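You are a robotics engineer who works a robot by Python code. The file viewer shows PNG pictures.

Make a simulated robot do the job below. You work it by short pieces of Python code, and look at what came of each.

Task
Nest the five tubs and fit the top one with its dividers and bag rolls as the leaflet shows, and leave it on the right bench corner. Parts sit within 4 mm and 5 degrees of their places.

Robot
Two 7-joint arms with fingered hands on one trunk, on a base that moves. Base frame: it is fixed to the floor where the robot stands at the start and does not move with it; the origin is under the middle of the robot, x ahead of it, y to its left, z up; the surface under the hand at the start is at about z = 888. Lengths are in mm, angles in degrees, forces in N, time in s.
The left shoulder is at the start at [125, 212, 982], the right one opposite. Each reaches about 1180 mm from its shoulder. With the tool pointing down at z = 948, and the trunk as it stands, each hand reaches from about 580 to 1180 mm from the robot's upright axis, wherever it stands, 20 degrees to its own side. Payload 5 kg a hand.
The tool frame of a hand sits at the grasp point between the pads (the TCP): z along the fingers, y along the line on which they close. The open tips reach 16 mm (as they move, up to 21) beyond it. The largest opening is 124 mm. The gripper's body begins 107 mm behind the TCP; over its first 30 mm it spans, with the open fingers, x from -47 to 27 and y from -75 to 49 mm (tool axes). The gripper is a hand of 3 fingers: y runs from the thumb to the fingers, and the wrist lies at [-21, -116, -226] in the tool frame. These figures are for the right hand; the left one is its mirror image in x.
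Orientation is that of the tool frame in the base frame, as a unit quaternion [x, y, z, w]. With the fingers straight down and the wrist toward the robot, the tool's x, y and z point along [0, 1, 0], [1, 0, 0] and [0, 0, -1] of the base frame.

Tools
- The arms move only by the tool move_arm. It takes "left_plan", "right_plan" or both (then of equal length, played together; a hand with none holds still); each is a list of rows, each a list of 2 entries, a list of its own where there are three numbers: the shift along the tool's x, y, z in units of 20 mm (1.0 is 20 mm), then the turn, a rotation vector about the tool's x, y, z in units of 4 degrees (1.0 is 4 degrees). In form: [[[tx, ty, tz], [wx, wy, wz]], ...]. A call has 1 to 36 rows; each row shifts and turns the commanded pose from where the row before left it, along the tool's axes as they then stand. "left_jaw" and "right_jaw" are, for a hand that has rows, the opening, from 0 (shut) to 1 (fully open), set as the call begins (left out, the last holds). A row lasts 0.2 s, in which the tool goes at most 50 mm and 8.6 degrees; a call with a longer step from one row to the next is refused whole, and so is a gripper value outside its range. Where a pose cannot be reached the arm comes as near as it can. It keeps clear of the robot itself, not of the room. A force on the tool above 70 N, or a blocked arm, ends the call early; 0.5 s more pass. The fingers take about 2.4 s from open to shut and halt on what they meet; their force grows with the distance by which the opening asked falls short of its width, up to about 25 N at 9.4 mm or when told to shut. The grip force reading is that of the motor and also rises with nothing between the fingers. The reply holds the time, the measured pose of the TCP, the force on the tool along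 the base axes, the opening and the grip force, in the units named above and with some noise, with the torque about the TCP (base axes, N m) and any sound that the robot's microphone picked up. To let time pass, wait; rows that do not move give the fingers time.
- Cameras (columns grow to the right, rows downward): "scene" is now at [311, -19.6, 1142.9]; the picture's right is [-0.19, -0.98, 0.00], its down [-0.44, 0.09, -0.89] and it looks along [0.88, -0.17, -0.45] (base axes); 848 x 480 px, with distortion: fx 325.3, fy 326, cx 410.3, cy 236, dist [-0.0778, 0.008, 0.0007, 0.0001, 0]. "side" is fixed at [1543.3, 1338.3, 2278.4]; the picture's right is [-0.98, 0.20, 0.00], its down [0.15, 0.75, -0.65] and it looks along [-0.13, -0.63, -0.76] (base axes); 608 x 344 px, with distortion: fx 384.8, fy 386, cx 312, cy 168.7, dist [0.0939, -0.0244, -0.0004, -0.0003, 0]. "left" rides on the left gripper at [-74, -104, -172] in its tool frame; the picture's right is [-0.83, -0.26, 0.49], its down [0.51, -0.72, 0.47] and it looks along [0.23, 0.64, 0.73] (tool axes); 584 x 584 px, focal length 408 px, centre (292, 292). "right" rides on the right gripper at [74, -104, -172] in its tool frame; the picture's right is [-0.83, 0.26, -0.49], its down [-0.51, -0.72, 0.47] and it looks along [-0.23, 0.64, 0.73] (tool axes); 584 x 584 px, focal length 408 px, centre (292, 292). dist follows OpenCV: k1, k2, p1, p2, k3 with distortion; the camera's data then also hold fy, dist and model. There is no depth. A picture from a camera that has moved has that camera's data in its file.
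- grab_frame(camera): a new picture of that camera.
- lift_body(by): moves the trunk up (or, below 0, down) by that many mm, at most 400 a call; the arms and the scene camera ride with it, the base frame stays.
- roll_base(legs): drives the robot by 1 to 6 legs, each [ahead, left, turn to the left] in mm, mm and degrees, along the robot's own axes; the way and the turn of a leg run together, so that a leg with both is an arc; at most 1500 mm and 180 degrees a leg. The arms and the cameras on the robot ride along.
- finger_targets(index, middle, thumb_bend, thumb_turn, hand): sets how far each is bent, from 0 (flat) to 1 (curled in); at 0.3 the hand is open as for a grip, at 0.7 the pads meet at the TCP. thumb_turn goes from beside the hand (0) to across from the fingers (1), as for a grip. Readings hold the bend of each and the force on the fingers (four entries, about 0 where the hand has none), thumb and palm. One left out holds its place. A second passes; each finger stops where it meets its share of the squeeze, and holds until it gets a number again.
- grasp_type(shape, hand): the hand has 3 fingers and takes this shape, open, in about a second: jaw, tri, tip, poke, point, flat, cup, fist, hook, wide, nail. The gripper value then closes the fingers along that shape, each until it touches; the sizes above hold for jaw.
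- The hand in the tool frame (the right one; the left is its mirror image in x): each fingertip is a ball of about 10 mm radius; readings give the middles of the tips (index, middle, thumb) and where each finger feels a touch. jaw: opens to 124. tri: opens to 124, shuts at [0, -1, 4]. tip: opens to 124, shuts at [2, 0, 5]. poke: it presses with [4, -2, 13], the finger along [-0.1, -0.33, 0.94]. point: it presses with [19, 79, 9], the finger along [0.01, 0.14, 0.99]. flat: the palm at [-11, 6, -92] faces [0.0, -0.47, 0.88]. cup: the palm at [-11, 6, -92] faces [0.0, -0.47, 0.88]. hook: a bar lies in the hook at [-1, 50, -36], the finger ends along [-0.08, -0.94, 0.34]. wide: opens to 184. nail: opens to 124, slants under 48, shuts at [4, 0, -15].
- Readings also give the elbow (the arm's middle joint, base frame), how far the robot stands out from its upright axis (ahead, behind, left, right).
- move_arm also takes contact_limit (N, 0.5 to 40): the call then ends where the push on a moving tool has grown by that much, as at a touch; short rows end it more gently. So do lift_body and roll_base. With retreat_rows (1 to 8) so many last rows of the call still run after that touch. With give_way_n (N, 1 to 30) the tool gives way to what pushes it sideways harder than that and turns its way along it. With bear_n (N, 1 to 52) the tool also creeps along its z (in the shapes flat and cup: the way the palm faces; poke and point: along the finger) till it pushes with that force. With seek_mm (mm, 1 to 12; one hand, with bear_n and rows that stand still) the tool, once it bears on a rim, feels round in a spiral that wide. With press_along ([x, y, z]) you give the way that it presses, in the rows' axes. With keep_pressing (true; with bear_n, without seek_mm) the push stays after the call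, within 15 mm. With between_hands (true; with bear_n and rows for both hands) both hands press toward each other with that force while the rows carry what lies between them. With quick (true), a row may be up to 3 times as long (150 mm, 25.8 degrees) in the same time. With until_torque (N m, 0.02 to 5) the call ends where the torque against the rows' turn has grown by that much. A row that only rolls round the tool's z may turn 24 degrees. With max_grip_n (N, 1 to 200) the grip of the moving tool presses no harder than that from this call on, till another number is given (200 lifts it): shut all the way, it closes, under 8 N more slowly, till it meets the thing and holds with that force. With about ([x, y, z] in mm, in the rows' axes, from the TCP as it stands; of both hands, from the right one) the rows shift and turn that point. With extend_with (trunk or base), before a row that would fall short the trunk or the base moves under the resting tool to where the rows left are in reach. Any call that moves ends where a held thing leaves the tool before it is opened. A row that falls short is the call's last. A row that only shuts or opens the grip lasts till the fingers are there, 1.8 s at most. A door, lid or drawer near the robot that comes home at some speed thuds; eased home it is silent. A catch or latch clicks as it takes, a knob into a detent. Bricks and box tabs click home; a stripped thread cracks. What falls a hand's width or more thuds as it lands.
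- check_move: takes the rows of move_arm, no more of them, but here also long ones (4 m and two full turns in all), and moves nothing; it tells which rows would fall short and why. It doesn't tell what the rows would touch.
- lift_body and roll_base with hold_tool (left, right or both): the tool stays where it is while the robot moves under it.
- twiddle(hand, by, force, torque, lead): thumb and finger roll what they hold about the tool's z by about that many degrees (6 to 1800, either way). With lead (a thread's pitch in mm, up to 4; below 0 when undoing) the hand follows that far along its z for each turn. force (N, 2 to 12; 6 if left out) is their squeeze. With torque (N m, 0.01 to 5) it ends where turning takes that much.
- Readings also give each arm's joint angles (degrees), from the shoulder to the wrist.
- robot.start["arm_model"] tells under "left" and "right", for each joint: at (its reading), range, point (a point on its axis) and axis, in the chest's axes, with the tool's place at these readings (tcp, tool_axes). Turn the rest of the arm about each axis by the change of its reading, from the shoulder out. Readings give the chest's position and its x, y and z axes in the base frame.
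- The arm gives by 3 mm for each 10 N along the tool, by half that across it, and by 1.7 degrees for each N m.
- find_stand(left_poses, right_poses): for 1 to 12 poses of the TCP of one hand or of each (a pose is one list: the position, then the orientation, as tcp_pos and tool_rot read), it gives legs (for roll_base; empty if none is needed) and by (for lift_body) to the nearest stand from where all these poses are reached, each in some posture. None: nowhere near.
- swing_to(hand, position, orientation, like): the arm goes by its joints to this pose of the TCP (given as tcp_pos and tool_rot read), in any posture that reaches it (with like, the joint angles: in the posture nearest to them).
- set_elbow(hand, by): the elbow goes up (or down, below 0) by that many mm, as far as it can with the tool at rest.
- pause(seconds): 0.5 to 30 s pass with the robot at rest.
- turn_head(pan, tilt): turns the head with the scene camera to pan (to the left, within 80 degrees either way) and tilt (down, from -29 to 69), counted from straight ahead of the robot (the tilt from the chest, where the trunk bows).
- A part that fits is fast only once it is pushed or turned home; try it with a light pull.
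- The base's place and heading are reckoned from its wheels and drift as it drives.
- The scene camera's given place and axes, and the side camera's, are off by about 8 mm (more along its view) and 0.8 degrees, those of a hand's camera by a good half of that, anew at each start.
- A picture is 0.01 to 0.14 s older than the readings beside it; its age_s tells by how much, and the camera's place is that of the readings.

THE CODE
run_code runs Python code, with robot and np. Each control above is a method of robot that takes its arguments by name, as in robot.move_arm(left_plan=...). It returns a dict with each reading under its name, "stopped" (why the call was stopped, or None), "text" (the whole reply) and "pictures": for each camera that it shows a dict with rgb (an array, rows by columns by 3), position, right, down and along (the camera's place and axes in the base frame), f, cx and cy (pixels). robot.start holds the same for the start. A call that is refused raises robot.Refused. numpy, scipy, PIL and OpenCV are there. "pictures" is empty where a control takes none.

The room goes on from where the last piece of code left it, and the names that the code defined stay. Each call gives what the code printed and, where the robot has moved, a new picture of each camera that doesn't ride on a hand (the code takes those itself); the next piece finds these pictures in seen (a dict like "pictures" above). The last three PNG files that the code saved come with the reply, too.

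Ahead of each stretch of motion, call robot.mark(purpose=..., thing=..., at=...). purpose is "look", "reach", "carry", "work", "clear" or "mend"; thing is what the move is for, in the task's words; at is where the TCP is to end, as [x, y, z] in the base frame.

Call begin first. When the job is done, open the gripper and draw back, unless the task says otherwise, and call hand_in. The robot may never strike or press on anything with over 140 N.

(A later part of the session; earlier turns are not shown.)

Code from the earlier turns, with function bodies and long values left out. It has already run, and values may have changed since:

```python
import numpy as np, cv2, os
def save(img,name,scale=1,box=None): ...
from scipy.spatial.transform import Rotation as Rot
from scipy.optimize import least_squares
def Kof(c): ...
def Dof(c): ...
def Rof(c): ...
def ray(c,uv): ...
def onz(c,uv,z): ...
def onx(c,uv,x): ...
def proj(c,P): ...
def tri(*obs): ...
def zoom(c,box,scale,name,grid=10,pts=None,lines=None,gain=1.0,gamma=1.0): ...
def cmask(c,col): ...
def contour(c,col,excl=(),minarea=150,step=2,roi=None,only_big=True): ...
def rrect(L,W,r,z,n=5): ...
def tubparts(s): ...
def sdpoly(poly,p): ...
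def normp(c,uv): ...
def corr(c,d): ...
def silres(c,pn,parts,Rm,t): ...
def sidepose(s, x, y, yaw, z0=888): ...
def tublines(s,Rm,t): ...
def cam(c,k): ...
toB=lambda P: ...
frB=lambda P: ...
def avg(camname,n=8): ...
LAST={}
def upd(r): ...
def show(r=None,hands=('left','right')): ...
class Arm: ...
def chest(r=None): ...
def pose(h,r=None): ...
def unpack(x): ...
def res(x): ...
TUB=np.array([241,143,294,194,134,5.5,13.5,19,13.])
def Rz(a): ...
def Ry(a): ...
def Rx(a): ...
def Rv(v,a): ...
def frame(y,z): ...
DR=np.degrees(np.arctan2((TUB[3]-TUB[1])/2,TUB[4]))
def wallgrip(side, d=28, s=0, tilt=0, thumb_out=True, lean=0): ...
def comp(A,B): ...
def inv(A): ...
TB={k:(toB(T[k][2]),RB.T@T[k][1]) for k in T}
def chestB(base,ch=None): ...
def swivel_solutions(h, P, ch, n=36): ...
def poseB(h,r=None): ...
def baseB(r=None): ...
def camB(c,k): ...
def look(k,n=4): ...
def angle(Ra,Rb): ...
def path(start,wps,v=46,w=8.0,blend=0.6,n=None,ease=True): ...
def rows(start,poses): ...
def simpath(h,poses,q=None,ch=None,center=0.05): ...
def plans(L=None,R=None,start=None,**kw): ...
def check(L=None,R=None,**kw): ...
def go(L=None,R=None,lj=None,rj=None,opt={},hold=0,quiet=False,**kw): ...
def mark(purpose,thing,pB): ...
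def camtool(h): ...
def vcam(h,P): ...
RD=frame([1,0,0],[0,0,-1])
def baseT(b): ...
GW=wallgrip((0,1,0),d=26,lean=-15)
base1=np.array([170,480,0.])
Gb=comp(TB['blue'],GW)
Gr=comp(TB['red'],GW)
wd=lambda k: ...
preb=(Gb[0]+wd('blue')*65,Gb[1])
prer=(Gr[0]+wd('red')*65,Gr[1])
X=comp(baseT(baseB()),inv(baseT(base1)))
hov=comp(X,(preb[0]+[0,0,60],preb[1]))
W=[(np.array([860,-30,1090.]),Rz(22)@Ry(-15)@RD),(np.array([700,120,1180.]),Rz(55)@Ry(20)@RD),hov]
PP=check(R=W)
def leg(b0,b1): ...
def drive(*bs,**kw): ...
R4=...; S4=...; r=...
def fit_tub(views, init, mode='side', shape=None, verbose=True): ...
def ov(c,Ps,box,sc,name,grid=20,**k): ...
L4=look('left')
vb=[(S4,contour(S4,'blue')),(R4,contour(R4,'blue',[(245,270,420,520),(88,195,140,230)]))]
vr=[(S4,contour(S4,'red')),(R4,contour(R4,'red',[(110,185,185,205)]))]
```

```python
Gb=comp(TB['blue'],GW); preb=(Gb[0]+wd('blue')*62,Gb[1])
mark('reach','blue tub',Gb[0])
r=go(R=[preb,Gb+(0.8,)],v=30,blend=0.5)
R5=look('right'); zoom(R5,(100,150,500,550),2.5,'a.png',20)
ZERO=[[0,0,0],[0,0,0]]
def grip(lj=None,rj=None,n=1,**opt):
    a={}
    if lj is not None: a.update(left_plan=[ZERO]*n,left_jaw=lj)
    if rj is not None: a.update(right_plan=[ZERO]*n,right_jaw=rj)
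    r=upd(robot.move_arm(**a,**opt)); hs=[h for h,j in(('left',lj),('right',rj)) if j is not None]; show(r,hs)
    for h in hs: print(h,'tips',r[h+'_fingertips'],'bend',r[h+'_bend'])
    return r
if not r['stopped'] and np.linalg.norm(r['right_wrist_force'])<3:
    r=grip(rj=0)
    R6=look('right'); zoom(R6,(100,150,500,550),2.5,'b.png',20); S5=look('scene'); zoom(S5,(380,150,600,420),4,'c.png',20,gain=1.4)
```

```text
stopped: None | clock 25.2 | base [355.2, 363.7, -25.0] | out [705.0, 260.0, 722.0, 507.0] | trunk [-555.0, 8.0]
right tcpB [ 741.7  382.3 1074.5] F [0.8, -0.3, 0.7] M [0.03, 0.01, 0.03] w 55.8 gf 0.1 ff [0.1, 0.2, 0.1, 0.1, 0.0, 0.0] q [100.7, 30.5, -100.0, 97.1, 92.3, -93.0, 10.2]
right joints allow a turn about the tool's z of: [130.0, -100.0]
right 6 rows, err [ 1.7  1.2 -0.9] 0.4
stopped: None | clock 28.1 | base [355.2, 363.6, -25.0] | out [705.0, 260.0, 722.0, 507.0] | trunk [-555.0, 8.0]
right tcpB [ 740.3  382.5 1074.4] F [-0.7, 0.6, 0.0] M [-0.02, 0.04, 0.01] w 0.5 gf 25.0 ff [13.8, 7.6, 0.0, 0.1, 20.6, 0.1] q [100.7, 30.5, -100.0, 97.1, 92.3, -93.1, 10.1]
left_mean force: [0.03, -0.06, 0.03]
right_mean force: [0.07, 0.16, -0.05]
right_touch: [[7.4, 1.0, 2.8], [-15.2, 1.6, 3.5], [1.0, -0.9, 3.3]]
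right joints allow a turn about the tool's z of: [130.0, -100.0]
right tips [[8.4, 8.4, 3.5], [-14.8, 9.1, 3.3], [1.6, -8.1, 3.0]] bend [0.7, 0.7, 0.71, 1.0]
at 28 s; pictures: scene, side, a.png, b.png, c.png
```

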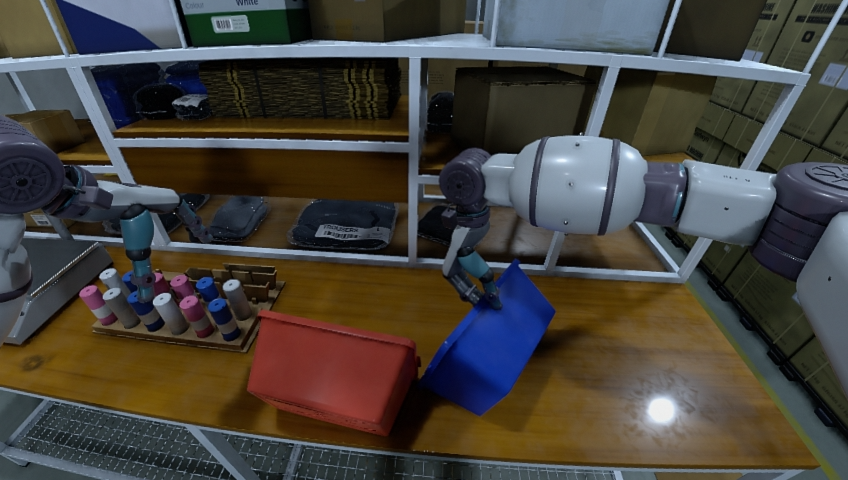

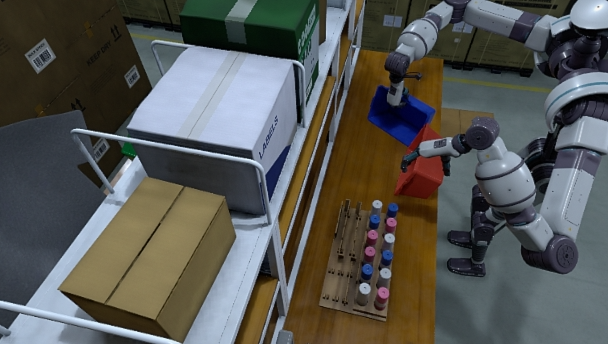

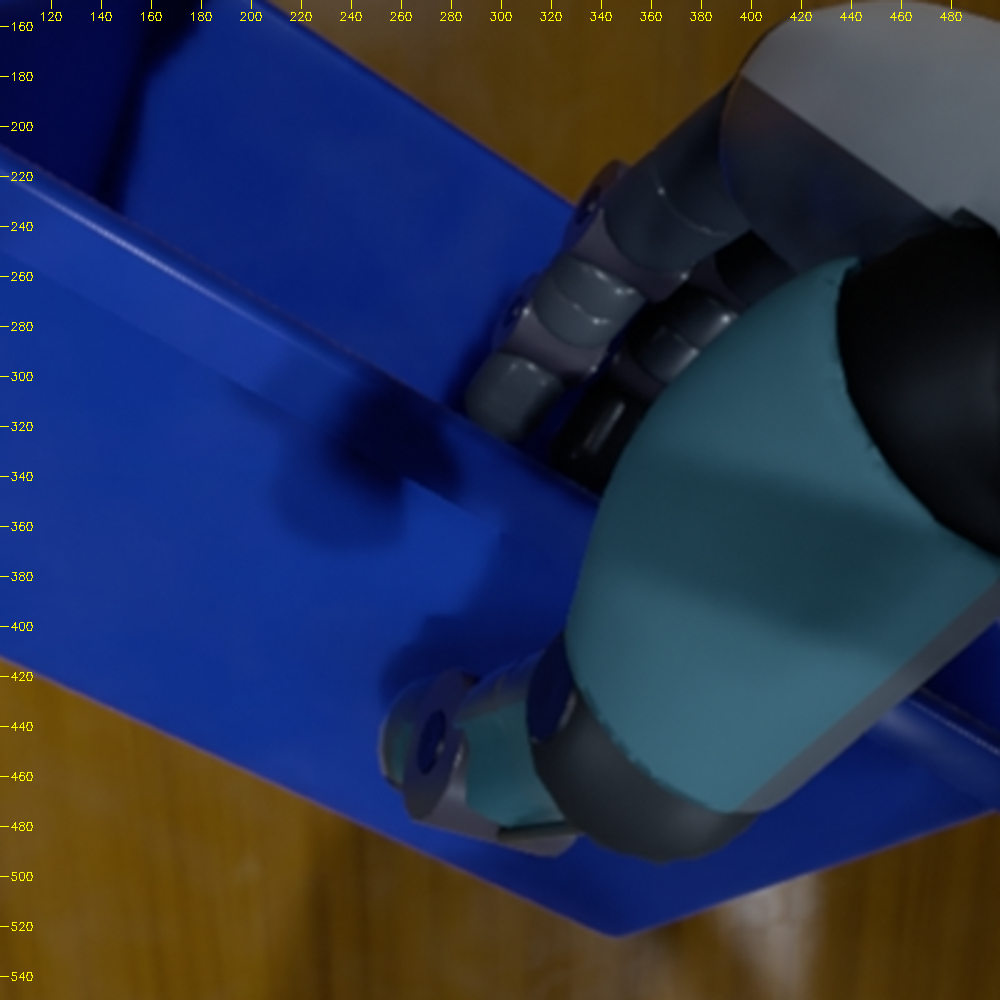

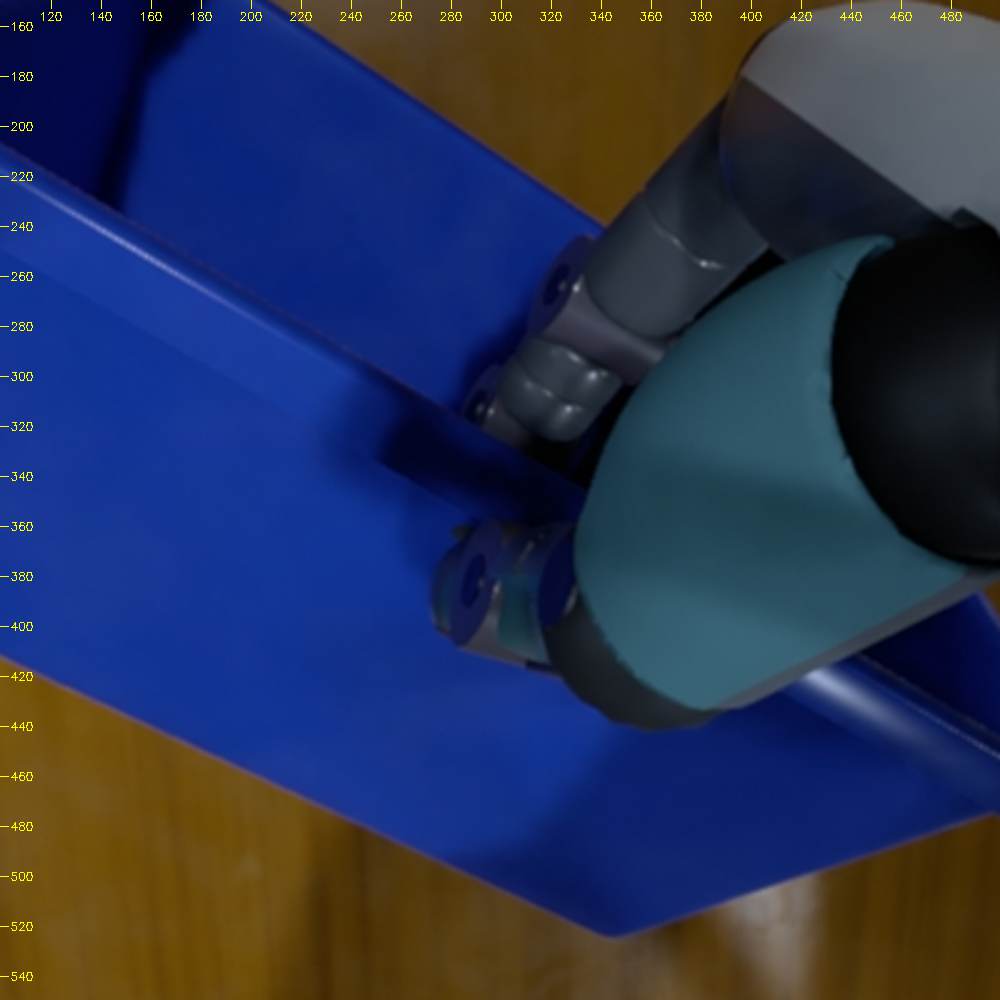

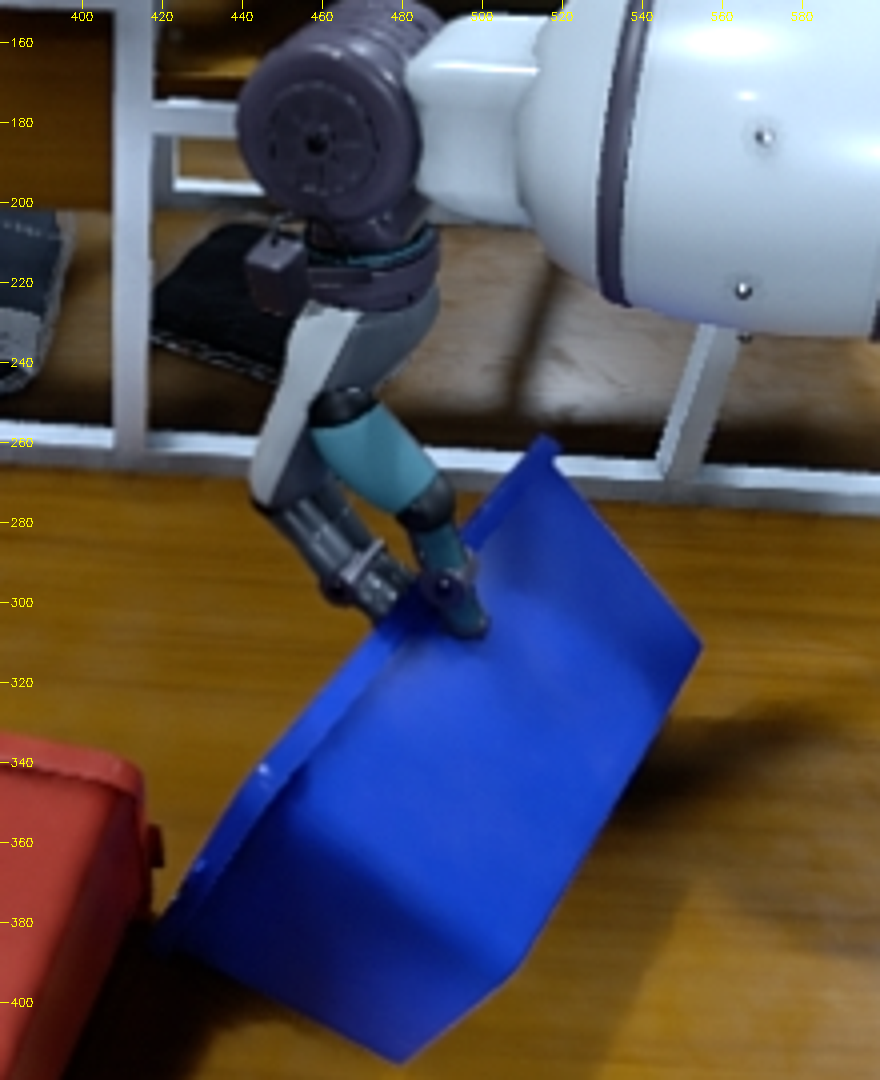

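```python
HOLD={'right':comp(inv(poseB('right')),TB['blue'])}   # tub in tool frame
def toolfor(h,tubpose): return comp(tubpose,inv(HOLD[h]))
TP=np.concatenate(tubparts(TUB))
def tubpts(P): return TP@P[1].T+P[0]
def sweep(h,poses,step=2):
    for P in poses[::step]+poses[-1:]:
        X=tubpts(comp(P,HOLD[h])); print(P[0],'min',X.min(0),'max',X.max(0))
P0=poseB('right')
W=[(P0[0]+[10,-35,30],P0[1],0.6),(P0[0]+[-15,-120,65],Rz(-18)@P0[1]),toolfor('right',(np.array([770,200,985.]),Rz(90)))]
Gr=comp(TB['red'],GW); prer=(Gr[0]+wd('red')*62,Gr[1])
WL=[(np.array([670,860,1215.]),Ry(15)@RD,0.6),(prer[0]+[0,0,60],prer[1])]
PP=check(L=WL,R=W,v=40,w=6.5)
sweep('right',PP['right'])
for h in PP:
    for (q,ep,er,pts),P in list(zip(simpath(h,PP[h]),PP[h]))[::3]: print(h,P[0],q,round(ep),pts[3],pts[5])
```

```text
19 rows: right hand would fall short: row 18, 19 (row 18: joint 4 at its end (1 is at the shoulder); short by 6.0 mm and 6.0 degrees; the last pose is in reach with the trunk moved by -400.0 mm; with extend_with the robot looks for a place from which the rows are in reach)
left fingertips at the last pose, as now bent (base frame): [[938.0, 281.0, 1105.0], [951.0, 303.0, 1105.0], [866.0, 338.0, 1215.0]]
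right fingertips at the last pose, as now bent (base frame): [[709.0, -107.0, 1099.0], [700.0, -128.0, 1100.0], [693.0, -107.0, 1093.0]]
[ 743.   373.2 1082.4] min [589.  223.1 896.3] max [ 906.   510.9 1097.9]
[ 745.5  333.2 1109.8] min [590.6 181.  923.7] max [ 906.5  475.8 1125.3]
[ 729.2  276.3 1133.3] min [575.7 120.4 946.4] max [ 880.2  433.2 1149.3]
[ 719.5  255.  1134.3] min [579.6 102.7 935.6] max [ 885.1  424.4 1158.7]
[ 712.3  245.5 1128. ] min [593.2  98.2 922.2] max [ 898.6  424.1 1160.5]
[ 705.2  236.  1121.7] min [611.4  94.3 918.1] max [ 906.3  418.6 1158.6]
[ 698.   226.5 1115.4] min [632.8  83.6 924. ] max [ 907.4  407.7 1153. ]
[ 690.8  217.1 1109.1] min [656.3  69.  939.2] max [ 901.   391.7 1143.6]
[ 683.6  207.6 1102.7] min [664.9  56.  962.8] max [ 887.5  370.9 1130.4]
[ 678.3  200.5 1098. ] min [667.5  47.5 985. ] max [ 872.5  352.5 1119. ]
[ 678.3  200.5 1098. ] min [667.5  47.5 985. ] max [ 872.5  352.5 1119. ]
left [ 644.   916.3 1215.2] [ 18.1  63.7  17.4 132.   64.9 -96.9  30.2] 0 [ 232.  1127.7 1178.1] [ 531.7  936.7 1442.6]
left [ 654.3  894.  1215.1] [ 29.3  78.3  -2.6 129.4  73.1 -87.6  38.7] 0 [ 233.8 1162.1 1292.2] [ 564.6  914.9 1452.3]
left [ 665.8  867.9 1214.6] [ 50.9  73.2 -22.9 126.   74.8 -95.9  40.5] 0 [ 291.9 1148.6 1281.9] [ 603.4  889.1 1460.4]
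left [ 673.   822.7 1204.6] [  66.1   66.8  -39.4  122.2   78.1 -102.9   44. ] 0 [ 356.9 1126.2 1282.4] [ 649.5  843.1 1457.1]
left [ 677.5  766.1 1188.8] [  79.2   60.5  -56.8  117.2   84.3 -105.6   48.4] 0 [ 419.7 1097.4 1302.6] [ 700.1  783.8 1441.6]
left [ 681.9  709.5 1173. ] [  89.7   53.5  -72.7  110.9   92.4 -104.9   51.1] 0 [ 476.4 1061.  1333.1] [ 749.8  722.9 1417.9]
left [ 685.1  670.3 1162.1] [  97.    48.1  -84.5  105.8   99.6 -102.2   51.4] 0 [ 512.9 1029.4 1364.1] [ 783.   679.8 1396.7]
right [ 743.   373.2 1082.4] [ 101.7   31.2 -100.4   97.3   93.   -93.1    9.4] 0 [ 604.9   57.2 1386.8] [ 812.1  442.6 1317.2]
right [ 737.5  304.2 1122.2] [ 105.8   39.2 -101.2   99.8   96.6  -94.6   12.4] 0 [ 568.9   -1.1 1412.7] [ 816.9  361.8 1357. ]
right [ 719.5  255.  1134.3] [ 107.8   50.4 -100.2  108.4   92.8  -89.5   23.4] 0 [ 508.2  -72.5 1417.1] [ 772.1  281.6 1381.9]
right [ 708.8  240.8 1124.9] [105.3  60.8 -96.8 121.1  78.8 -79.8  35.7] 0 [ 442.6 -127.5 1397.3] [ 690.   239.6 1378.6]
right [ 698.   226.5 1115.4] [ 99.1  70.7 -93.2 132.7  59.7 -71.5  49.9] 0 [ 371.7 -167.7 1370.8] [ 606.4  207.6 1352. ]
right [ 687.2  212.3 1105.9] [ 88.9  79.  -91.  141.9  33.5 -65.1  68.2] 0 [ 304.8 -191.4 1349.6] [ 529.4  187.8 1304. ]
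right [ 678.3  200.5 1098. ] [ 53.9  82.  -64.9 141.9  10.  -59.1  81.7] 29 [ 261.1 -198.3 1313. ] [ 506.2  164.5 1245. ]
at 28 s; pictures: scene, side
```

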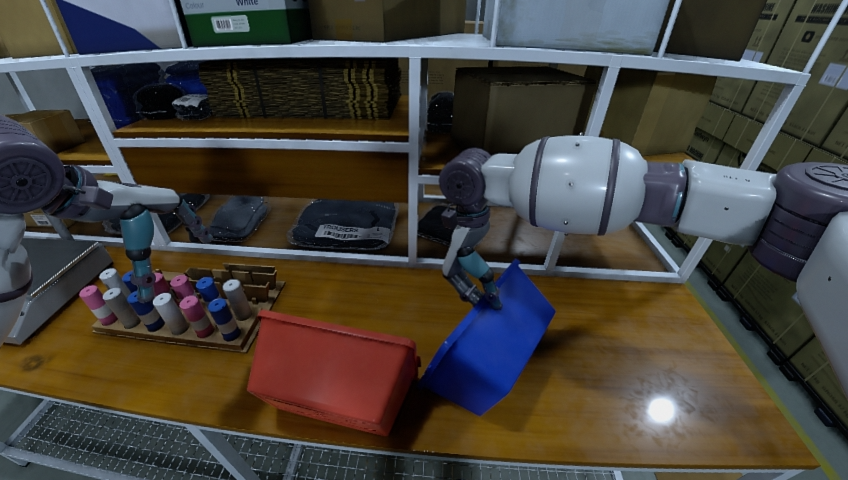

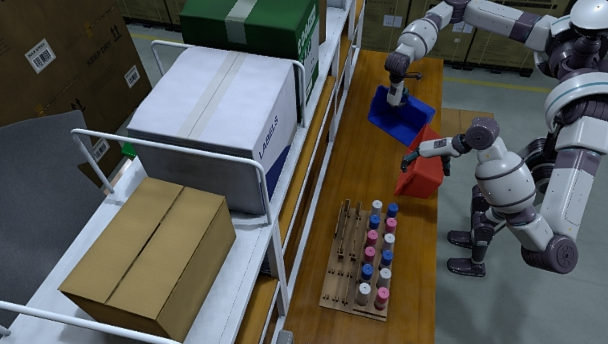

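```python
W=[(P0[0]+[10,-35,30],P0[1],0.6),(P0[0]+[5,-120,65],Rz(-18)@P0[1]),toolfor('right',(np.array([855,200,975.]),Rz(90)))]
PP=check(L=WL,R=W,v=40,w=6.5)
sweep('right',PP['right'],4)
mark('carry','blue tub',W[-1][0])
r=go(L=WL,R=W,v=40,w=6.5,lj=0.45,hold=3)
print(r['right_fingertips'])
S5=look('scene'); R5=look('right'); L5=look('left')
Pb=comp(poseB('right'),HOLD['right'])
ov(S5,[Pb,TB['red']],(200,140,700,440),3.5,'a.png'); ov(R5,[Pb],(0,0,584,584),1.5,'b.png',50); ov(L5,[TB['red']],(0,0,584,584),1.5,'c.png',50)
```

```text
19 rows: every row is in reach
left fingertips at the last pose, as now bent (base frame): [[938.0, 281.0, 1105.0], [951.0, 303.0, 1105.0], [866.0, 338.0, 1215.0]]
right fingertips at the last pose, as now bent (base frame): [[786.0, -144.0, 1089.0], [777.0, -165.0, 1090.0], [769.0, -144.0, 1083.0]]
[ 743.   373.2 1082.4] min [589.  223.1 896.3] max [ 906.   510.9 1097.9]
[ 746.2  276.3 1133.3] min [592.7 120.4 946.4] max [ 897.2  433.2 1149.3]
[ 750.2  245.5 1125.3] min [631.1  98.2 919.4] max [ 936.5  424.1 1157.7]
[ 755.7  226.5 1109.6] min [690.6  83.6 918.1] max [ 965.1  407.7 1147.2]
[ 761.2  207.6 1093.9] min [742.5  56.  953.9] max [ 965.1  370.9 1121.5]
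[ 763.3  200.5 1088. ] min [752.5  47.5 975. ] max [ 957.5  352.5 1109. ]
stopped: None | clock 33.0 | base [355.2, 363.6, -25.0] | out [685.0, 260.0, 626.0, 748.0] | trunk [-555.0, 8.0]
left tcpB [ 685.2  669.8 1161.4] F [0.5, 0.8, 0.7] M [-0.03, -0.03, -0.01] w 55.6 gf 0.1 ff [0.0, 0.0, 0.1, 0.0, 0.1, 0.0] q [89.7, 47.1, -75.0, 105.7, 96.2, -107.5, 52.3]
right tcpB [ 762.8  198.2 1088. ] F [0.4, -0.1, -2.3] M [0.03, 0.16, 0.01] w 0.1 gf 25.2 ff [16.7, 8.7, 0.0, 0.0, 25.4, 0.0] q [87.5, 76.2, -97.8, 135.5, 10.0, -60.2, 86.8]
left_mean force: [-0.07, -0.08, -0.21]
right_mean force: [0.11, -0.03, -2.51]
right_touch: [[9.0, 2.9, 1.9], [-15.2, 3.3, 3.1], [0.7, -1.2, 6.3]]
left joints allow a turn about the tool's z of: [130.0, -100.0]
right joints allow a turn about the tool's z of: [90.0, -50.0]
left 22 rows, err [ 0.2 -0.5 -0.7] 0.2
right 22 rows, err [-0.5 -2.4 -0. ] 0.4
[[8.4, 8.8, 4.9], [-14.7, 8.3, 5.9], [1.6, -8.1, 3.0]]
at 33 s; pictures: scene, side, a.png, b.png, c.png
```

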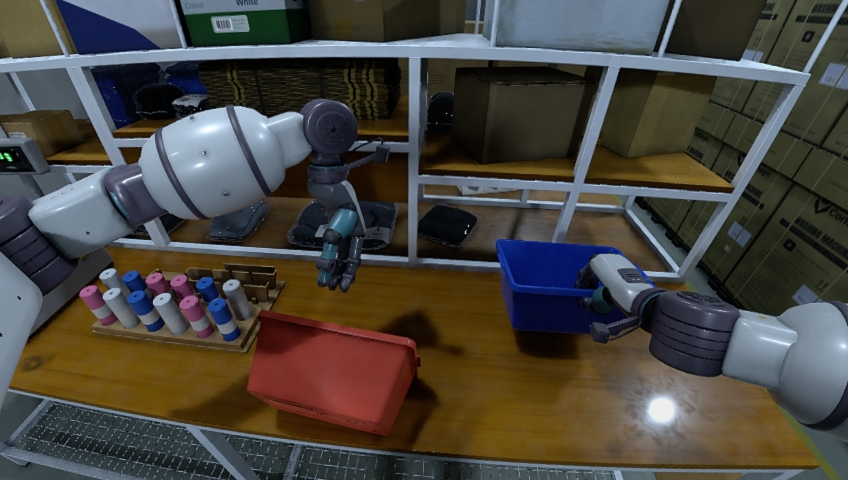

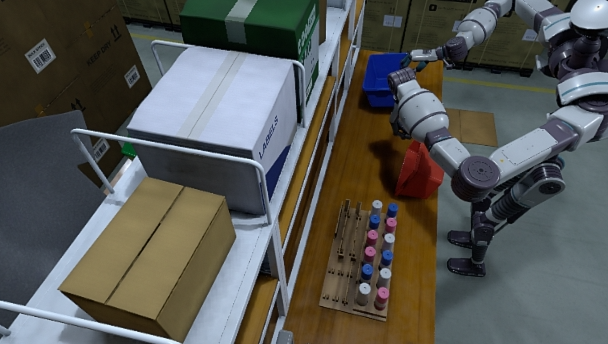

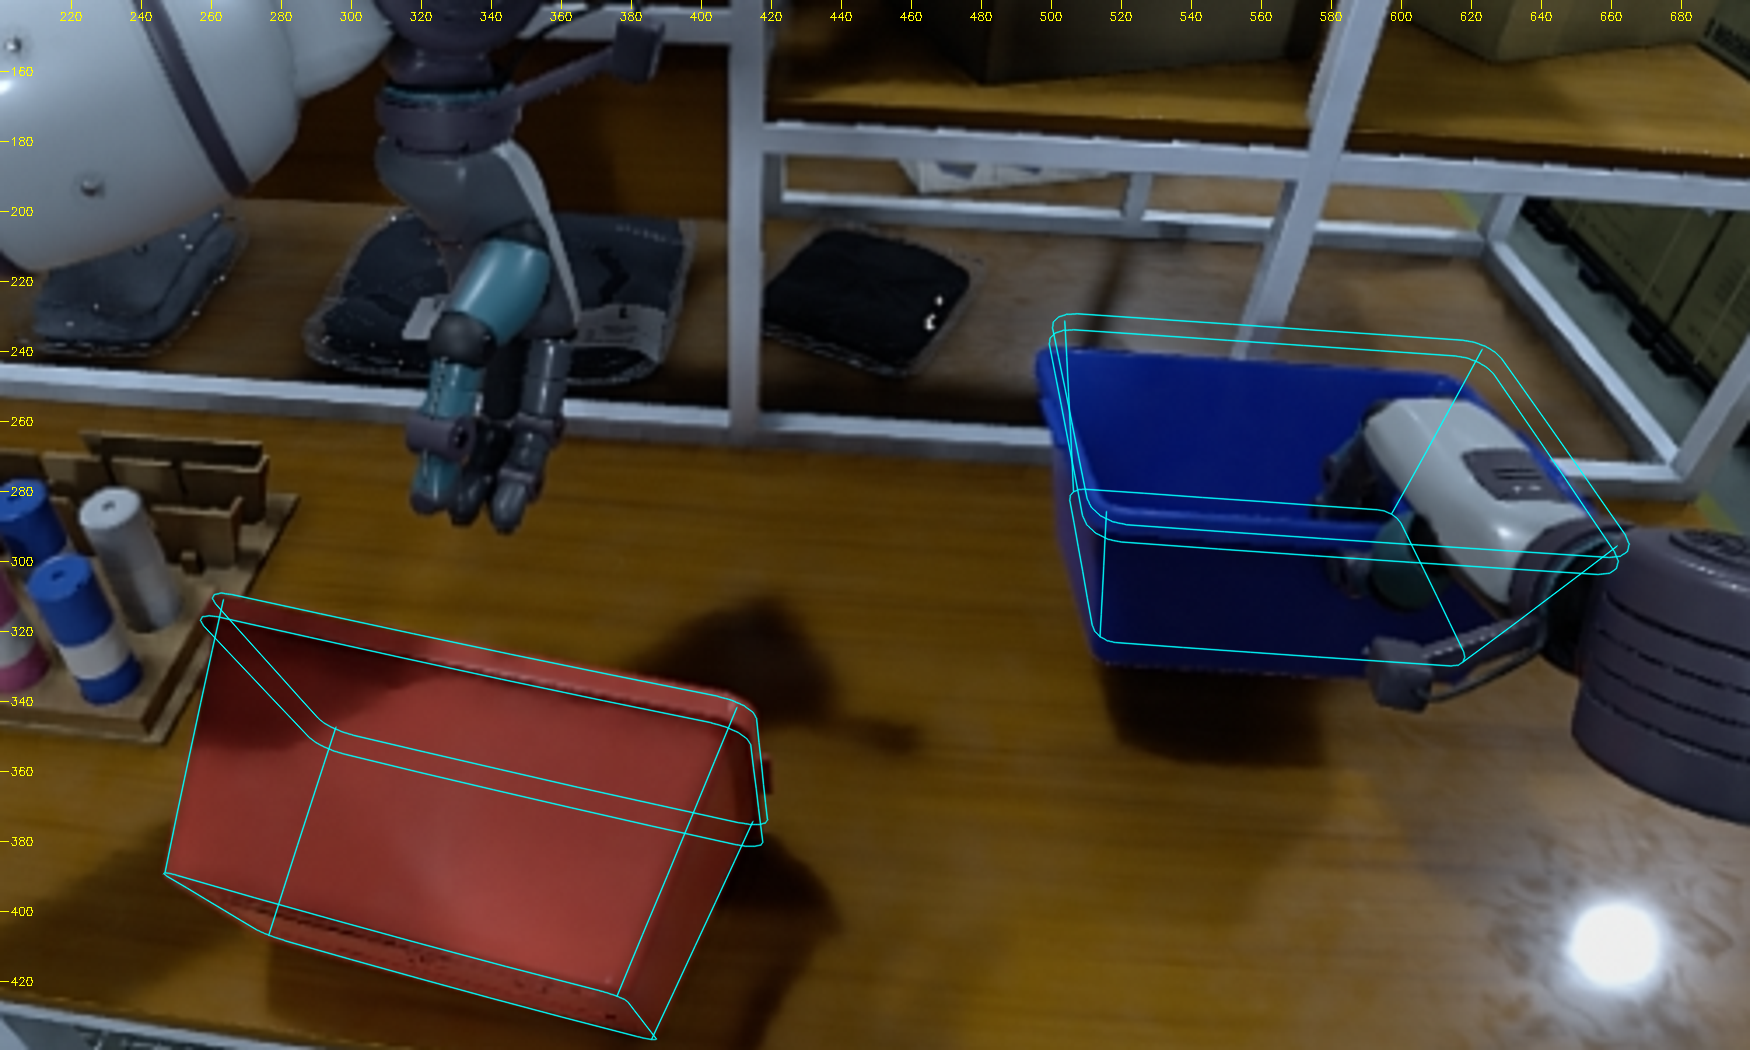

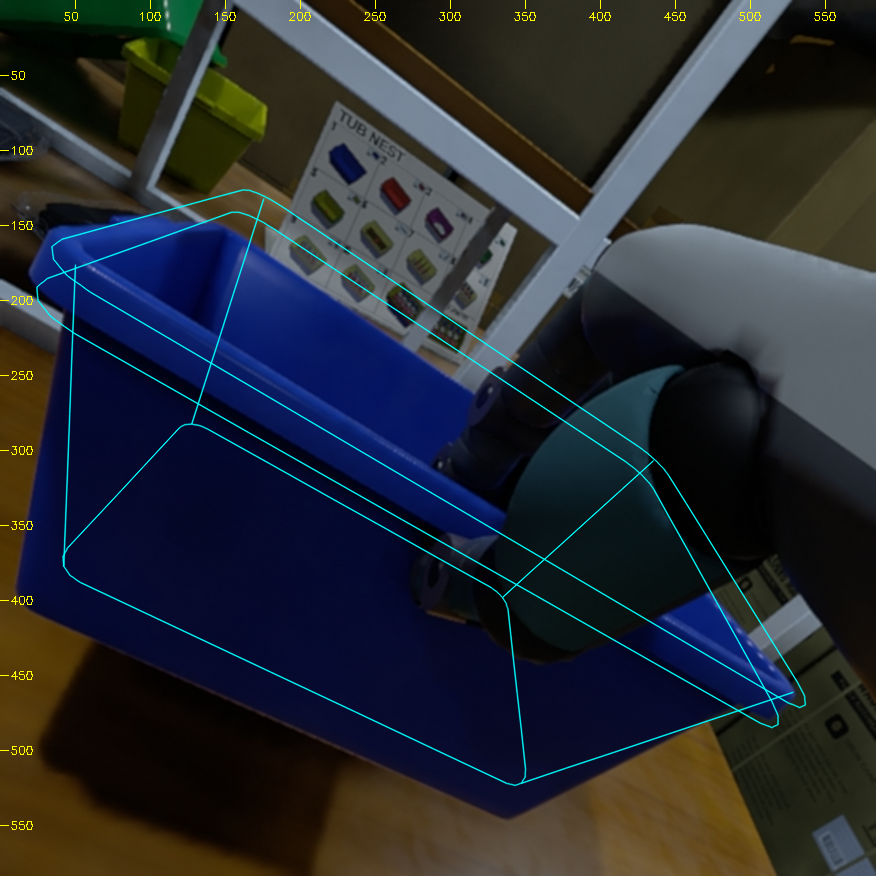

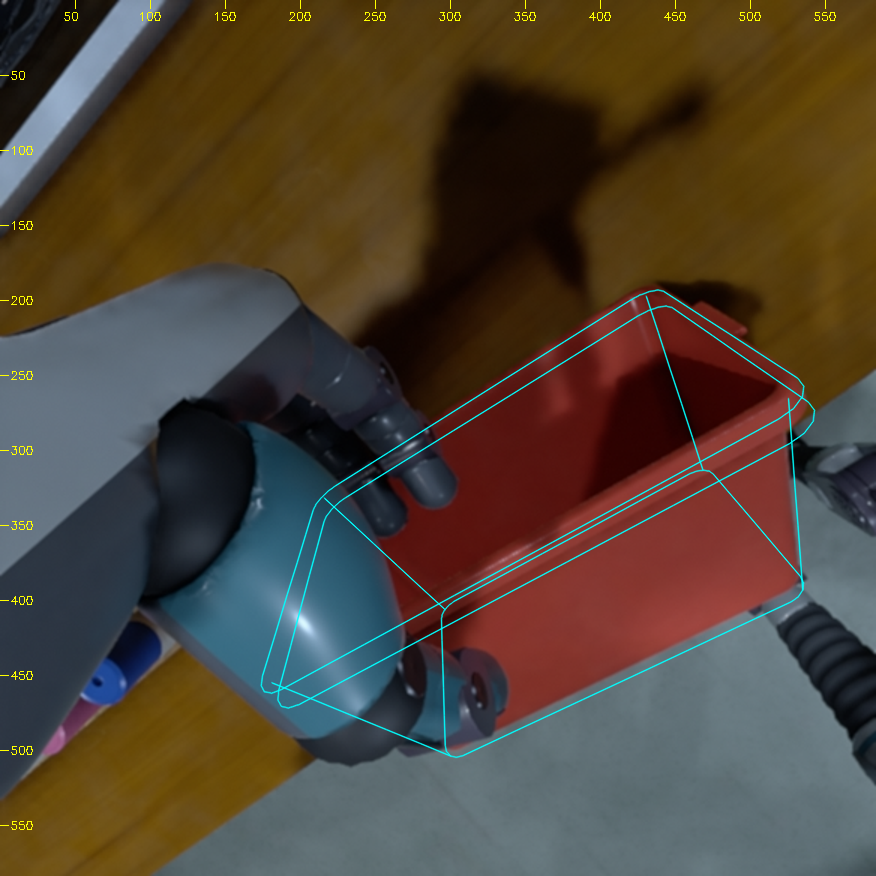

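```python
Pb2=fit_tub([(R5,contour(R5,'blue',[(265,270,560,480)])),(S5,contour(S5,'blue',[(575,250,660,340)]))],Pb,'free')
HOLD['right']=comp(inv(poseB('right')),Pb2); print(HOLD['right'][0],inv(HOLD['right'])[0],np.degrees(Rot.from_matrix(Pb2[1]@Rz(-90)).as_rotvec()))
vr=[(L5,contour(L5,'red',[(150,290,345,520),(455,195,505,230)])),(S5,contour(S5,'red'))]
fit_tub(vr[:1],[566,685,-7]); TB['red']=fit_tub(vr,[566,685,-7])
ov(R5,[Pb2],(0,100,584,584),2,'b.png',50,gain=1.5)
Gr=comp(TB['red'],wallgrip((0,1,0),d=26,lean=-17)); prer=(Gr[0]+wd('red')*62,Gr[1])
mark('reach','red tub',Gr[0])
r=go(L=[prer,Gr+(0.8,)],v=30,blend=0.5)
if not r['stopped'] and np.linalg.norm(r['left_wrist_force'])<3:
    r=grip(lj=0)
    L6=look('left'); zoom(L6,(84,150,484,550),2,'a.png',20)
```

```text
fit [-22.6   7.3  -9.5   2.2   9.5   3. ] med res 0.6 n 576
[  7.8   8.9 140.5] [  1.9  88.7 109.7] [2.3 9.9 3.1]
fit [571.3 685.4  -6.9] med res 0.7 n 273
fit [570.9 685.3  -6.7] med res 0.95 n 529
stopped: None | clock 34.7 | base [355.2, 363.7, -25.0] | out [640.0, 260.0, 654.0, 748.0] | trunk [-555.0, 8.0]
left tcpB [ 633.7  678.2 1075.1] F [-0.2, -0.8, 0.7] M [0.0, 0.0, 0.01] w 55.6 gf 0.0 ff [0.0, 0.0, 0.1, 0.1, 0.0, 0.0] q [85.8, 52.9, -81.6, 114.9, 90.6, -97.4, 54.8]
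right_touch: [[10.4, 1.9, 1.4], [-15.2, 2.5, 2.4], [1.1, -1.3, 5.4]]
left joints allow a turn about the tool's z of: [160.0, -130.0]
left 6 rows, err [-0.   0.4 -0.4] 0.3
stopped: None | clock 37.2 | base [355.2, 363.7, -25.0] | out [639.0, 260.0, 654.0, 748.0] | trunk [-555.0, 8.0]
left tcpB [ 634.  678. 1075.] F [-0.5, 0.2, -0.1] M [0.0, -0.03, 0.0] w 0.3 gf 25.3 ff [2.8, 2.5, 0.0, 0.1, 4.0, 0.1] q [85.7, 52.9, -81.6, 114.8, 90.6, -97.4, 54.8]
left_mean force: [-0.01, 0.08, 0.13]
left_touch: [[-7.4, 0.9, 3.1], [14.4, -0.1, 3.6], [-0.3, -5.3, -0.8]]
right_mean force: [-0.09, -0.14, -2.34]
right_touch: [[8.0, 2.9, 2.2], [-15.4, -0.3, 1.2], [1.0, -2.0, 6.5]]
left joints allow a turn about the tool's z of: [160.0, -130.0]
left tips [[-8.2, 7.7, 5.1], [15.9, 7.9, 4.8], [-0.4, -12.0, 2.9]] bend [0.7, 0.7, 0.69, 1.0]
at 37 s; pictures: scene, side, b.png, a.png
```

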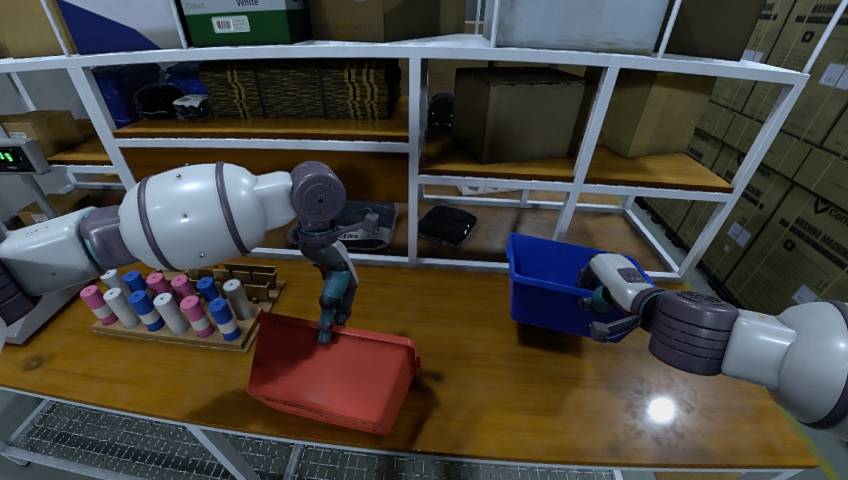

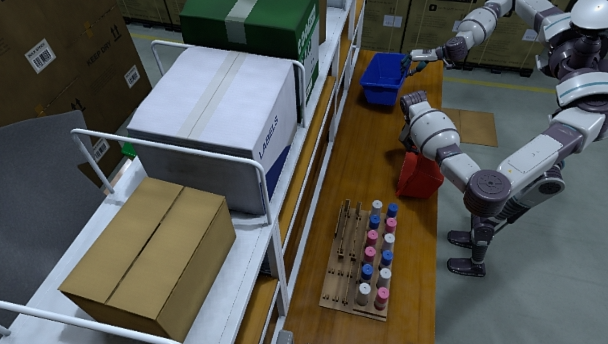

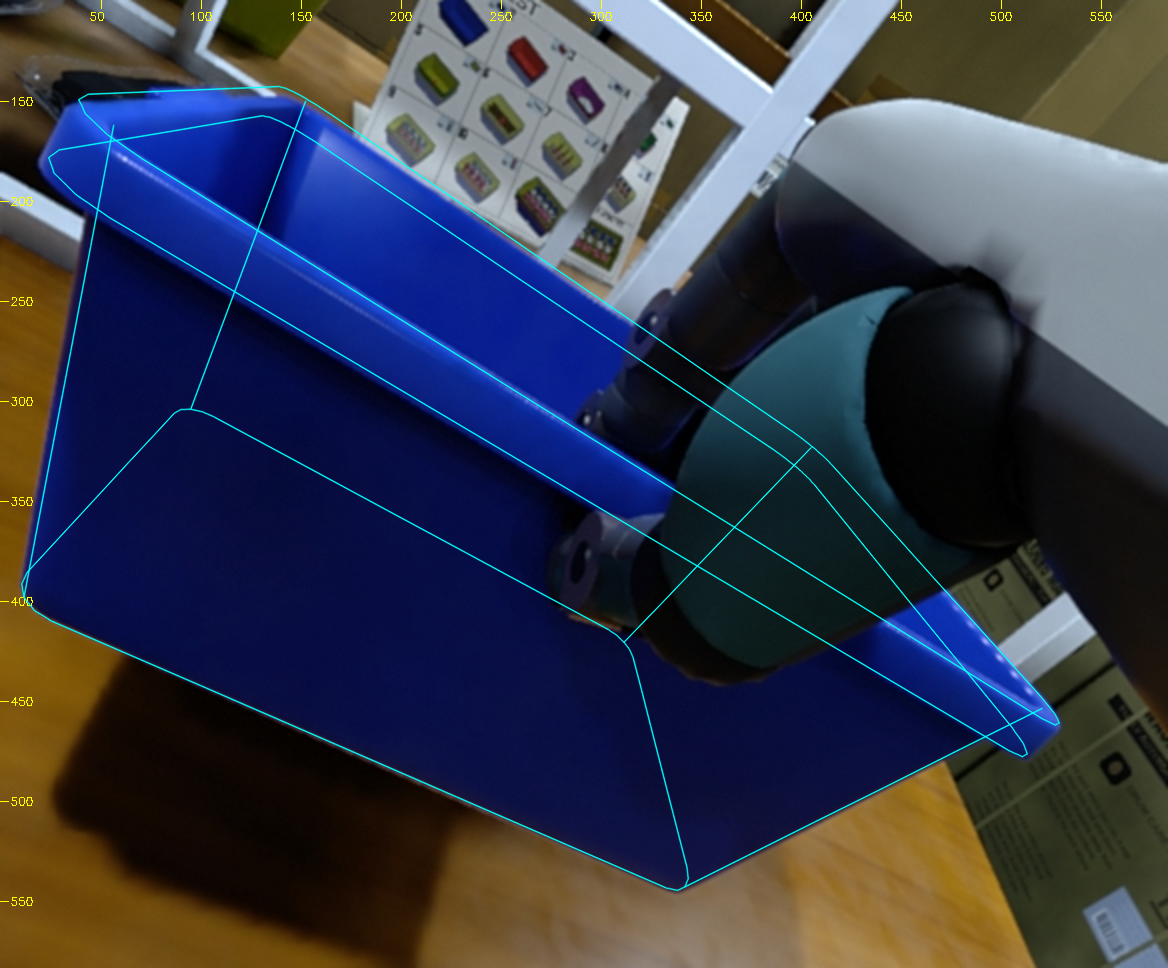

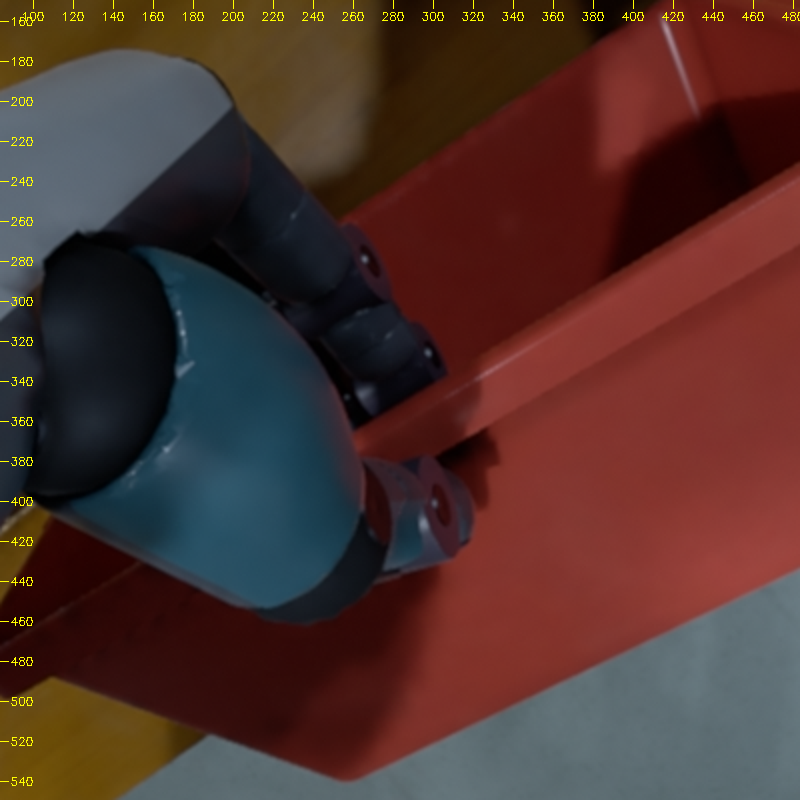

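```python
S6=look('scene'); R6=look('right')
Pb3=fit_tub([(R6,contour(R6,'blue',[(265,270,560,480)])),(S6,contour(S6,'blue',[(575,250,660,345)]))],Pb2,'free')
print(inv(comp(inv(poseB('right')),Pb3))[0],np.degrees(Rot.from_matrix(Pb3[1]@Rz(-90)).as_rotvec()),tubpts(Pb3).min(0))
ov(R6,[Pb3],(0,50,584,584),2,'b.png',50,gain=1.5); ov(S6,[Pb3],(470,200,700,370),5,'a.png',20,gain=1.5)
print(LAST['text'])
```

```text
fit [  1.4  -8.5  -0.7   1.5  -0.4 -10.7] med res 1.2 n 976
[  0.8  91.3 111.7] [ 4.7  9.2 -7.5] [732.6  23.4 945. ]
clock: 37.2
left_tcp_pos: [863.5, 340.7, 1075.0]
left_tool_rot: [0.801, 0.444, -0.195, -0.351]
left_wrist_force: [-0.5, 0.2, -0.1]
left_mean force: [-0.01, 0.08, 0.13]
left_moment: [0.0, -0.03, 0.0]
left_grip_width: 0.3
left_grip_force: 25.3
left_shape: jaw
left_bend: [0.7, 0.7, 0.69, 1.0]
left_finger forces: [2.8, 2.5, 0.0, 0.1, 4.0, 0.1]
left_fingertips: [[-8.2, 7.7, 5.1], [15.9, 7.9, 4.8], [-0.4, -12.0, 2.9]]
left_touch: [[-7.4, 0.9, 3.1], [14.4, -0.1, 3.6], [-0.3, -5.3, -0.8]]
left_joint angles: [85.7, 52.9, -81.6, 114.8, 90.6, -97.4, 54.8]
left_elbow: [883.5, 756.0, 1308.9]
right_tcp_pos: [772.1, -146.8, 1089.1]
right_tool_rot: [0.825, 0.521, 0.115, 0.188]
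right_wrist_force: [-0.6, 0.2, -2.9]
right_mean force: [-0.09, -0.14, -2.34]
right_moment: [0.09, 0.2, 0.02]
right_grip_width: 0.1
right_grip_force: 25.3
right_shape: jaw
right_bend: [0.7, 0.71, 0.7, 1.0]
right_finger forces: [16.1, 8.1, 0.0, 0.0, 24.2, 0.0]
right_fingertips: [[6.7, 9.4, 4.7], [-15.6, 6.0, 4.6], [1.8, -8.9, 3.0]]
right_touch: [[8.0, 2.9, 2.2], [-15.4, -0.3, 1.2], [1.0, -2.0, 6.5]]
right_joint angles: [87.3, 76.1, -97.9, 135.3, 10.0, -60.1, 86.8]
right_elbow: [215.8, -306.7, 1335.8]
left joints allow a turn about the tool's z of: [160.0, -130.0]
trunk travel left (down, up): [-555.0, 8.0]
robot x, y, heading: [355.2, 363.7, -25.0]
stands out: [639.0, 260.0, 654.0, 748.0]
chest position: [343.7, 370.4, 1374.3]
chest axes: [[0.8976, -0.4141, -0.1512], [0.4189, 0.908, 0.0001], [0.1373, -0.0634, 0.9885]]
head pan, tilt: [5.0, 36.0]
at 37 s; pictures: b.png, a.png
```

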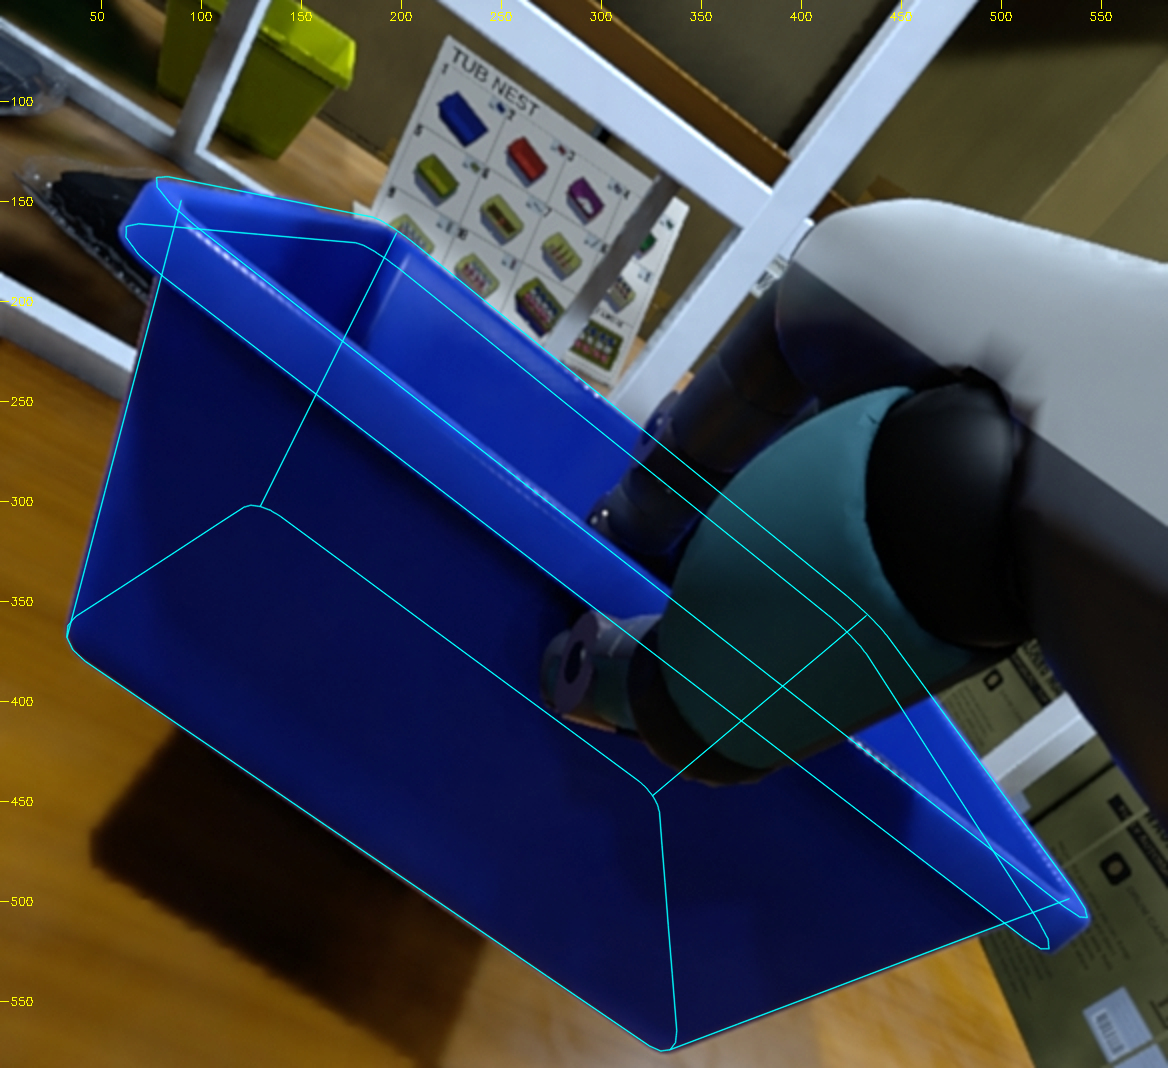

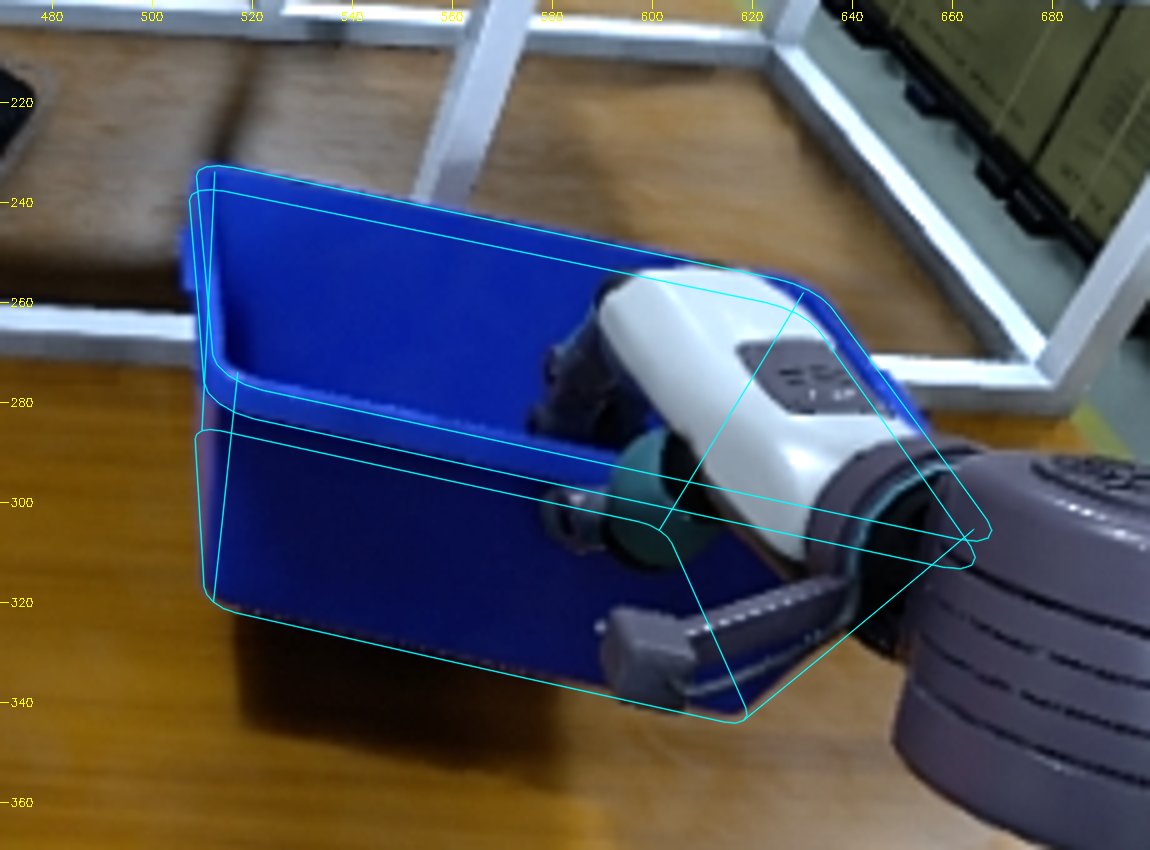

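```python
HOLD['right']=comp(inv(poseB('right')),Pb3)
HOLD['left']=comp(inv(poseB('left')),TB['red'])
r=grip(lj=0,n=2)
```

```text
stopped: None | clock 38.3 | base [355.2, 363.7, -25.0] | out [640.0, 260.0, 654.0, 748.0] | trunk [-555.0, 8.0]
left tcpB [ 634.1  677.9 1074.9] F [0.7, 0.4, -0.6] M [-0.03, -0.04, -0.02] w 0.0 gf 25.0 ff [14.3, 8.4, 0.1, 0.1, 22.2, 0.0] q [85.7, 52.9, -81.6, 114.9, 90.5, -97.3, 54.8]
left_mean force: [-0.08, 0.01, -0.22]
left_touch: [[-8.3, -0.3, 2.1], [15.4, -0.8, 2.7], [0.0, -5.2, 0.4]]
right_mean force: [0.25, 0.11, -2.39]
right_touch: [[14.9, -0.1, 1.5], [-15.8, 1.9, 1.8], [2.9, -3.5, 5.7]]
left joints allow a turn about the tool's z of: [160.0, -130.0]
left tips [[-7.7, 5.8, 3.6], [16.6, 6.1, 5.5], [0.6, -11.9, 2.3]] bend [0.71, 0.71, 0.69, 1.0]
at 38 s; pictures: scene, side
```

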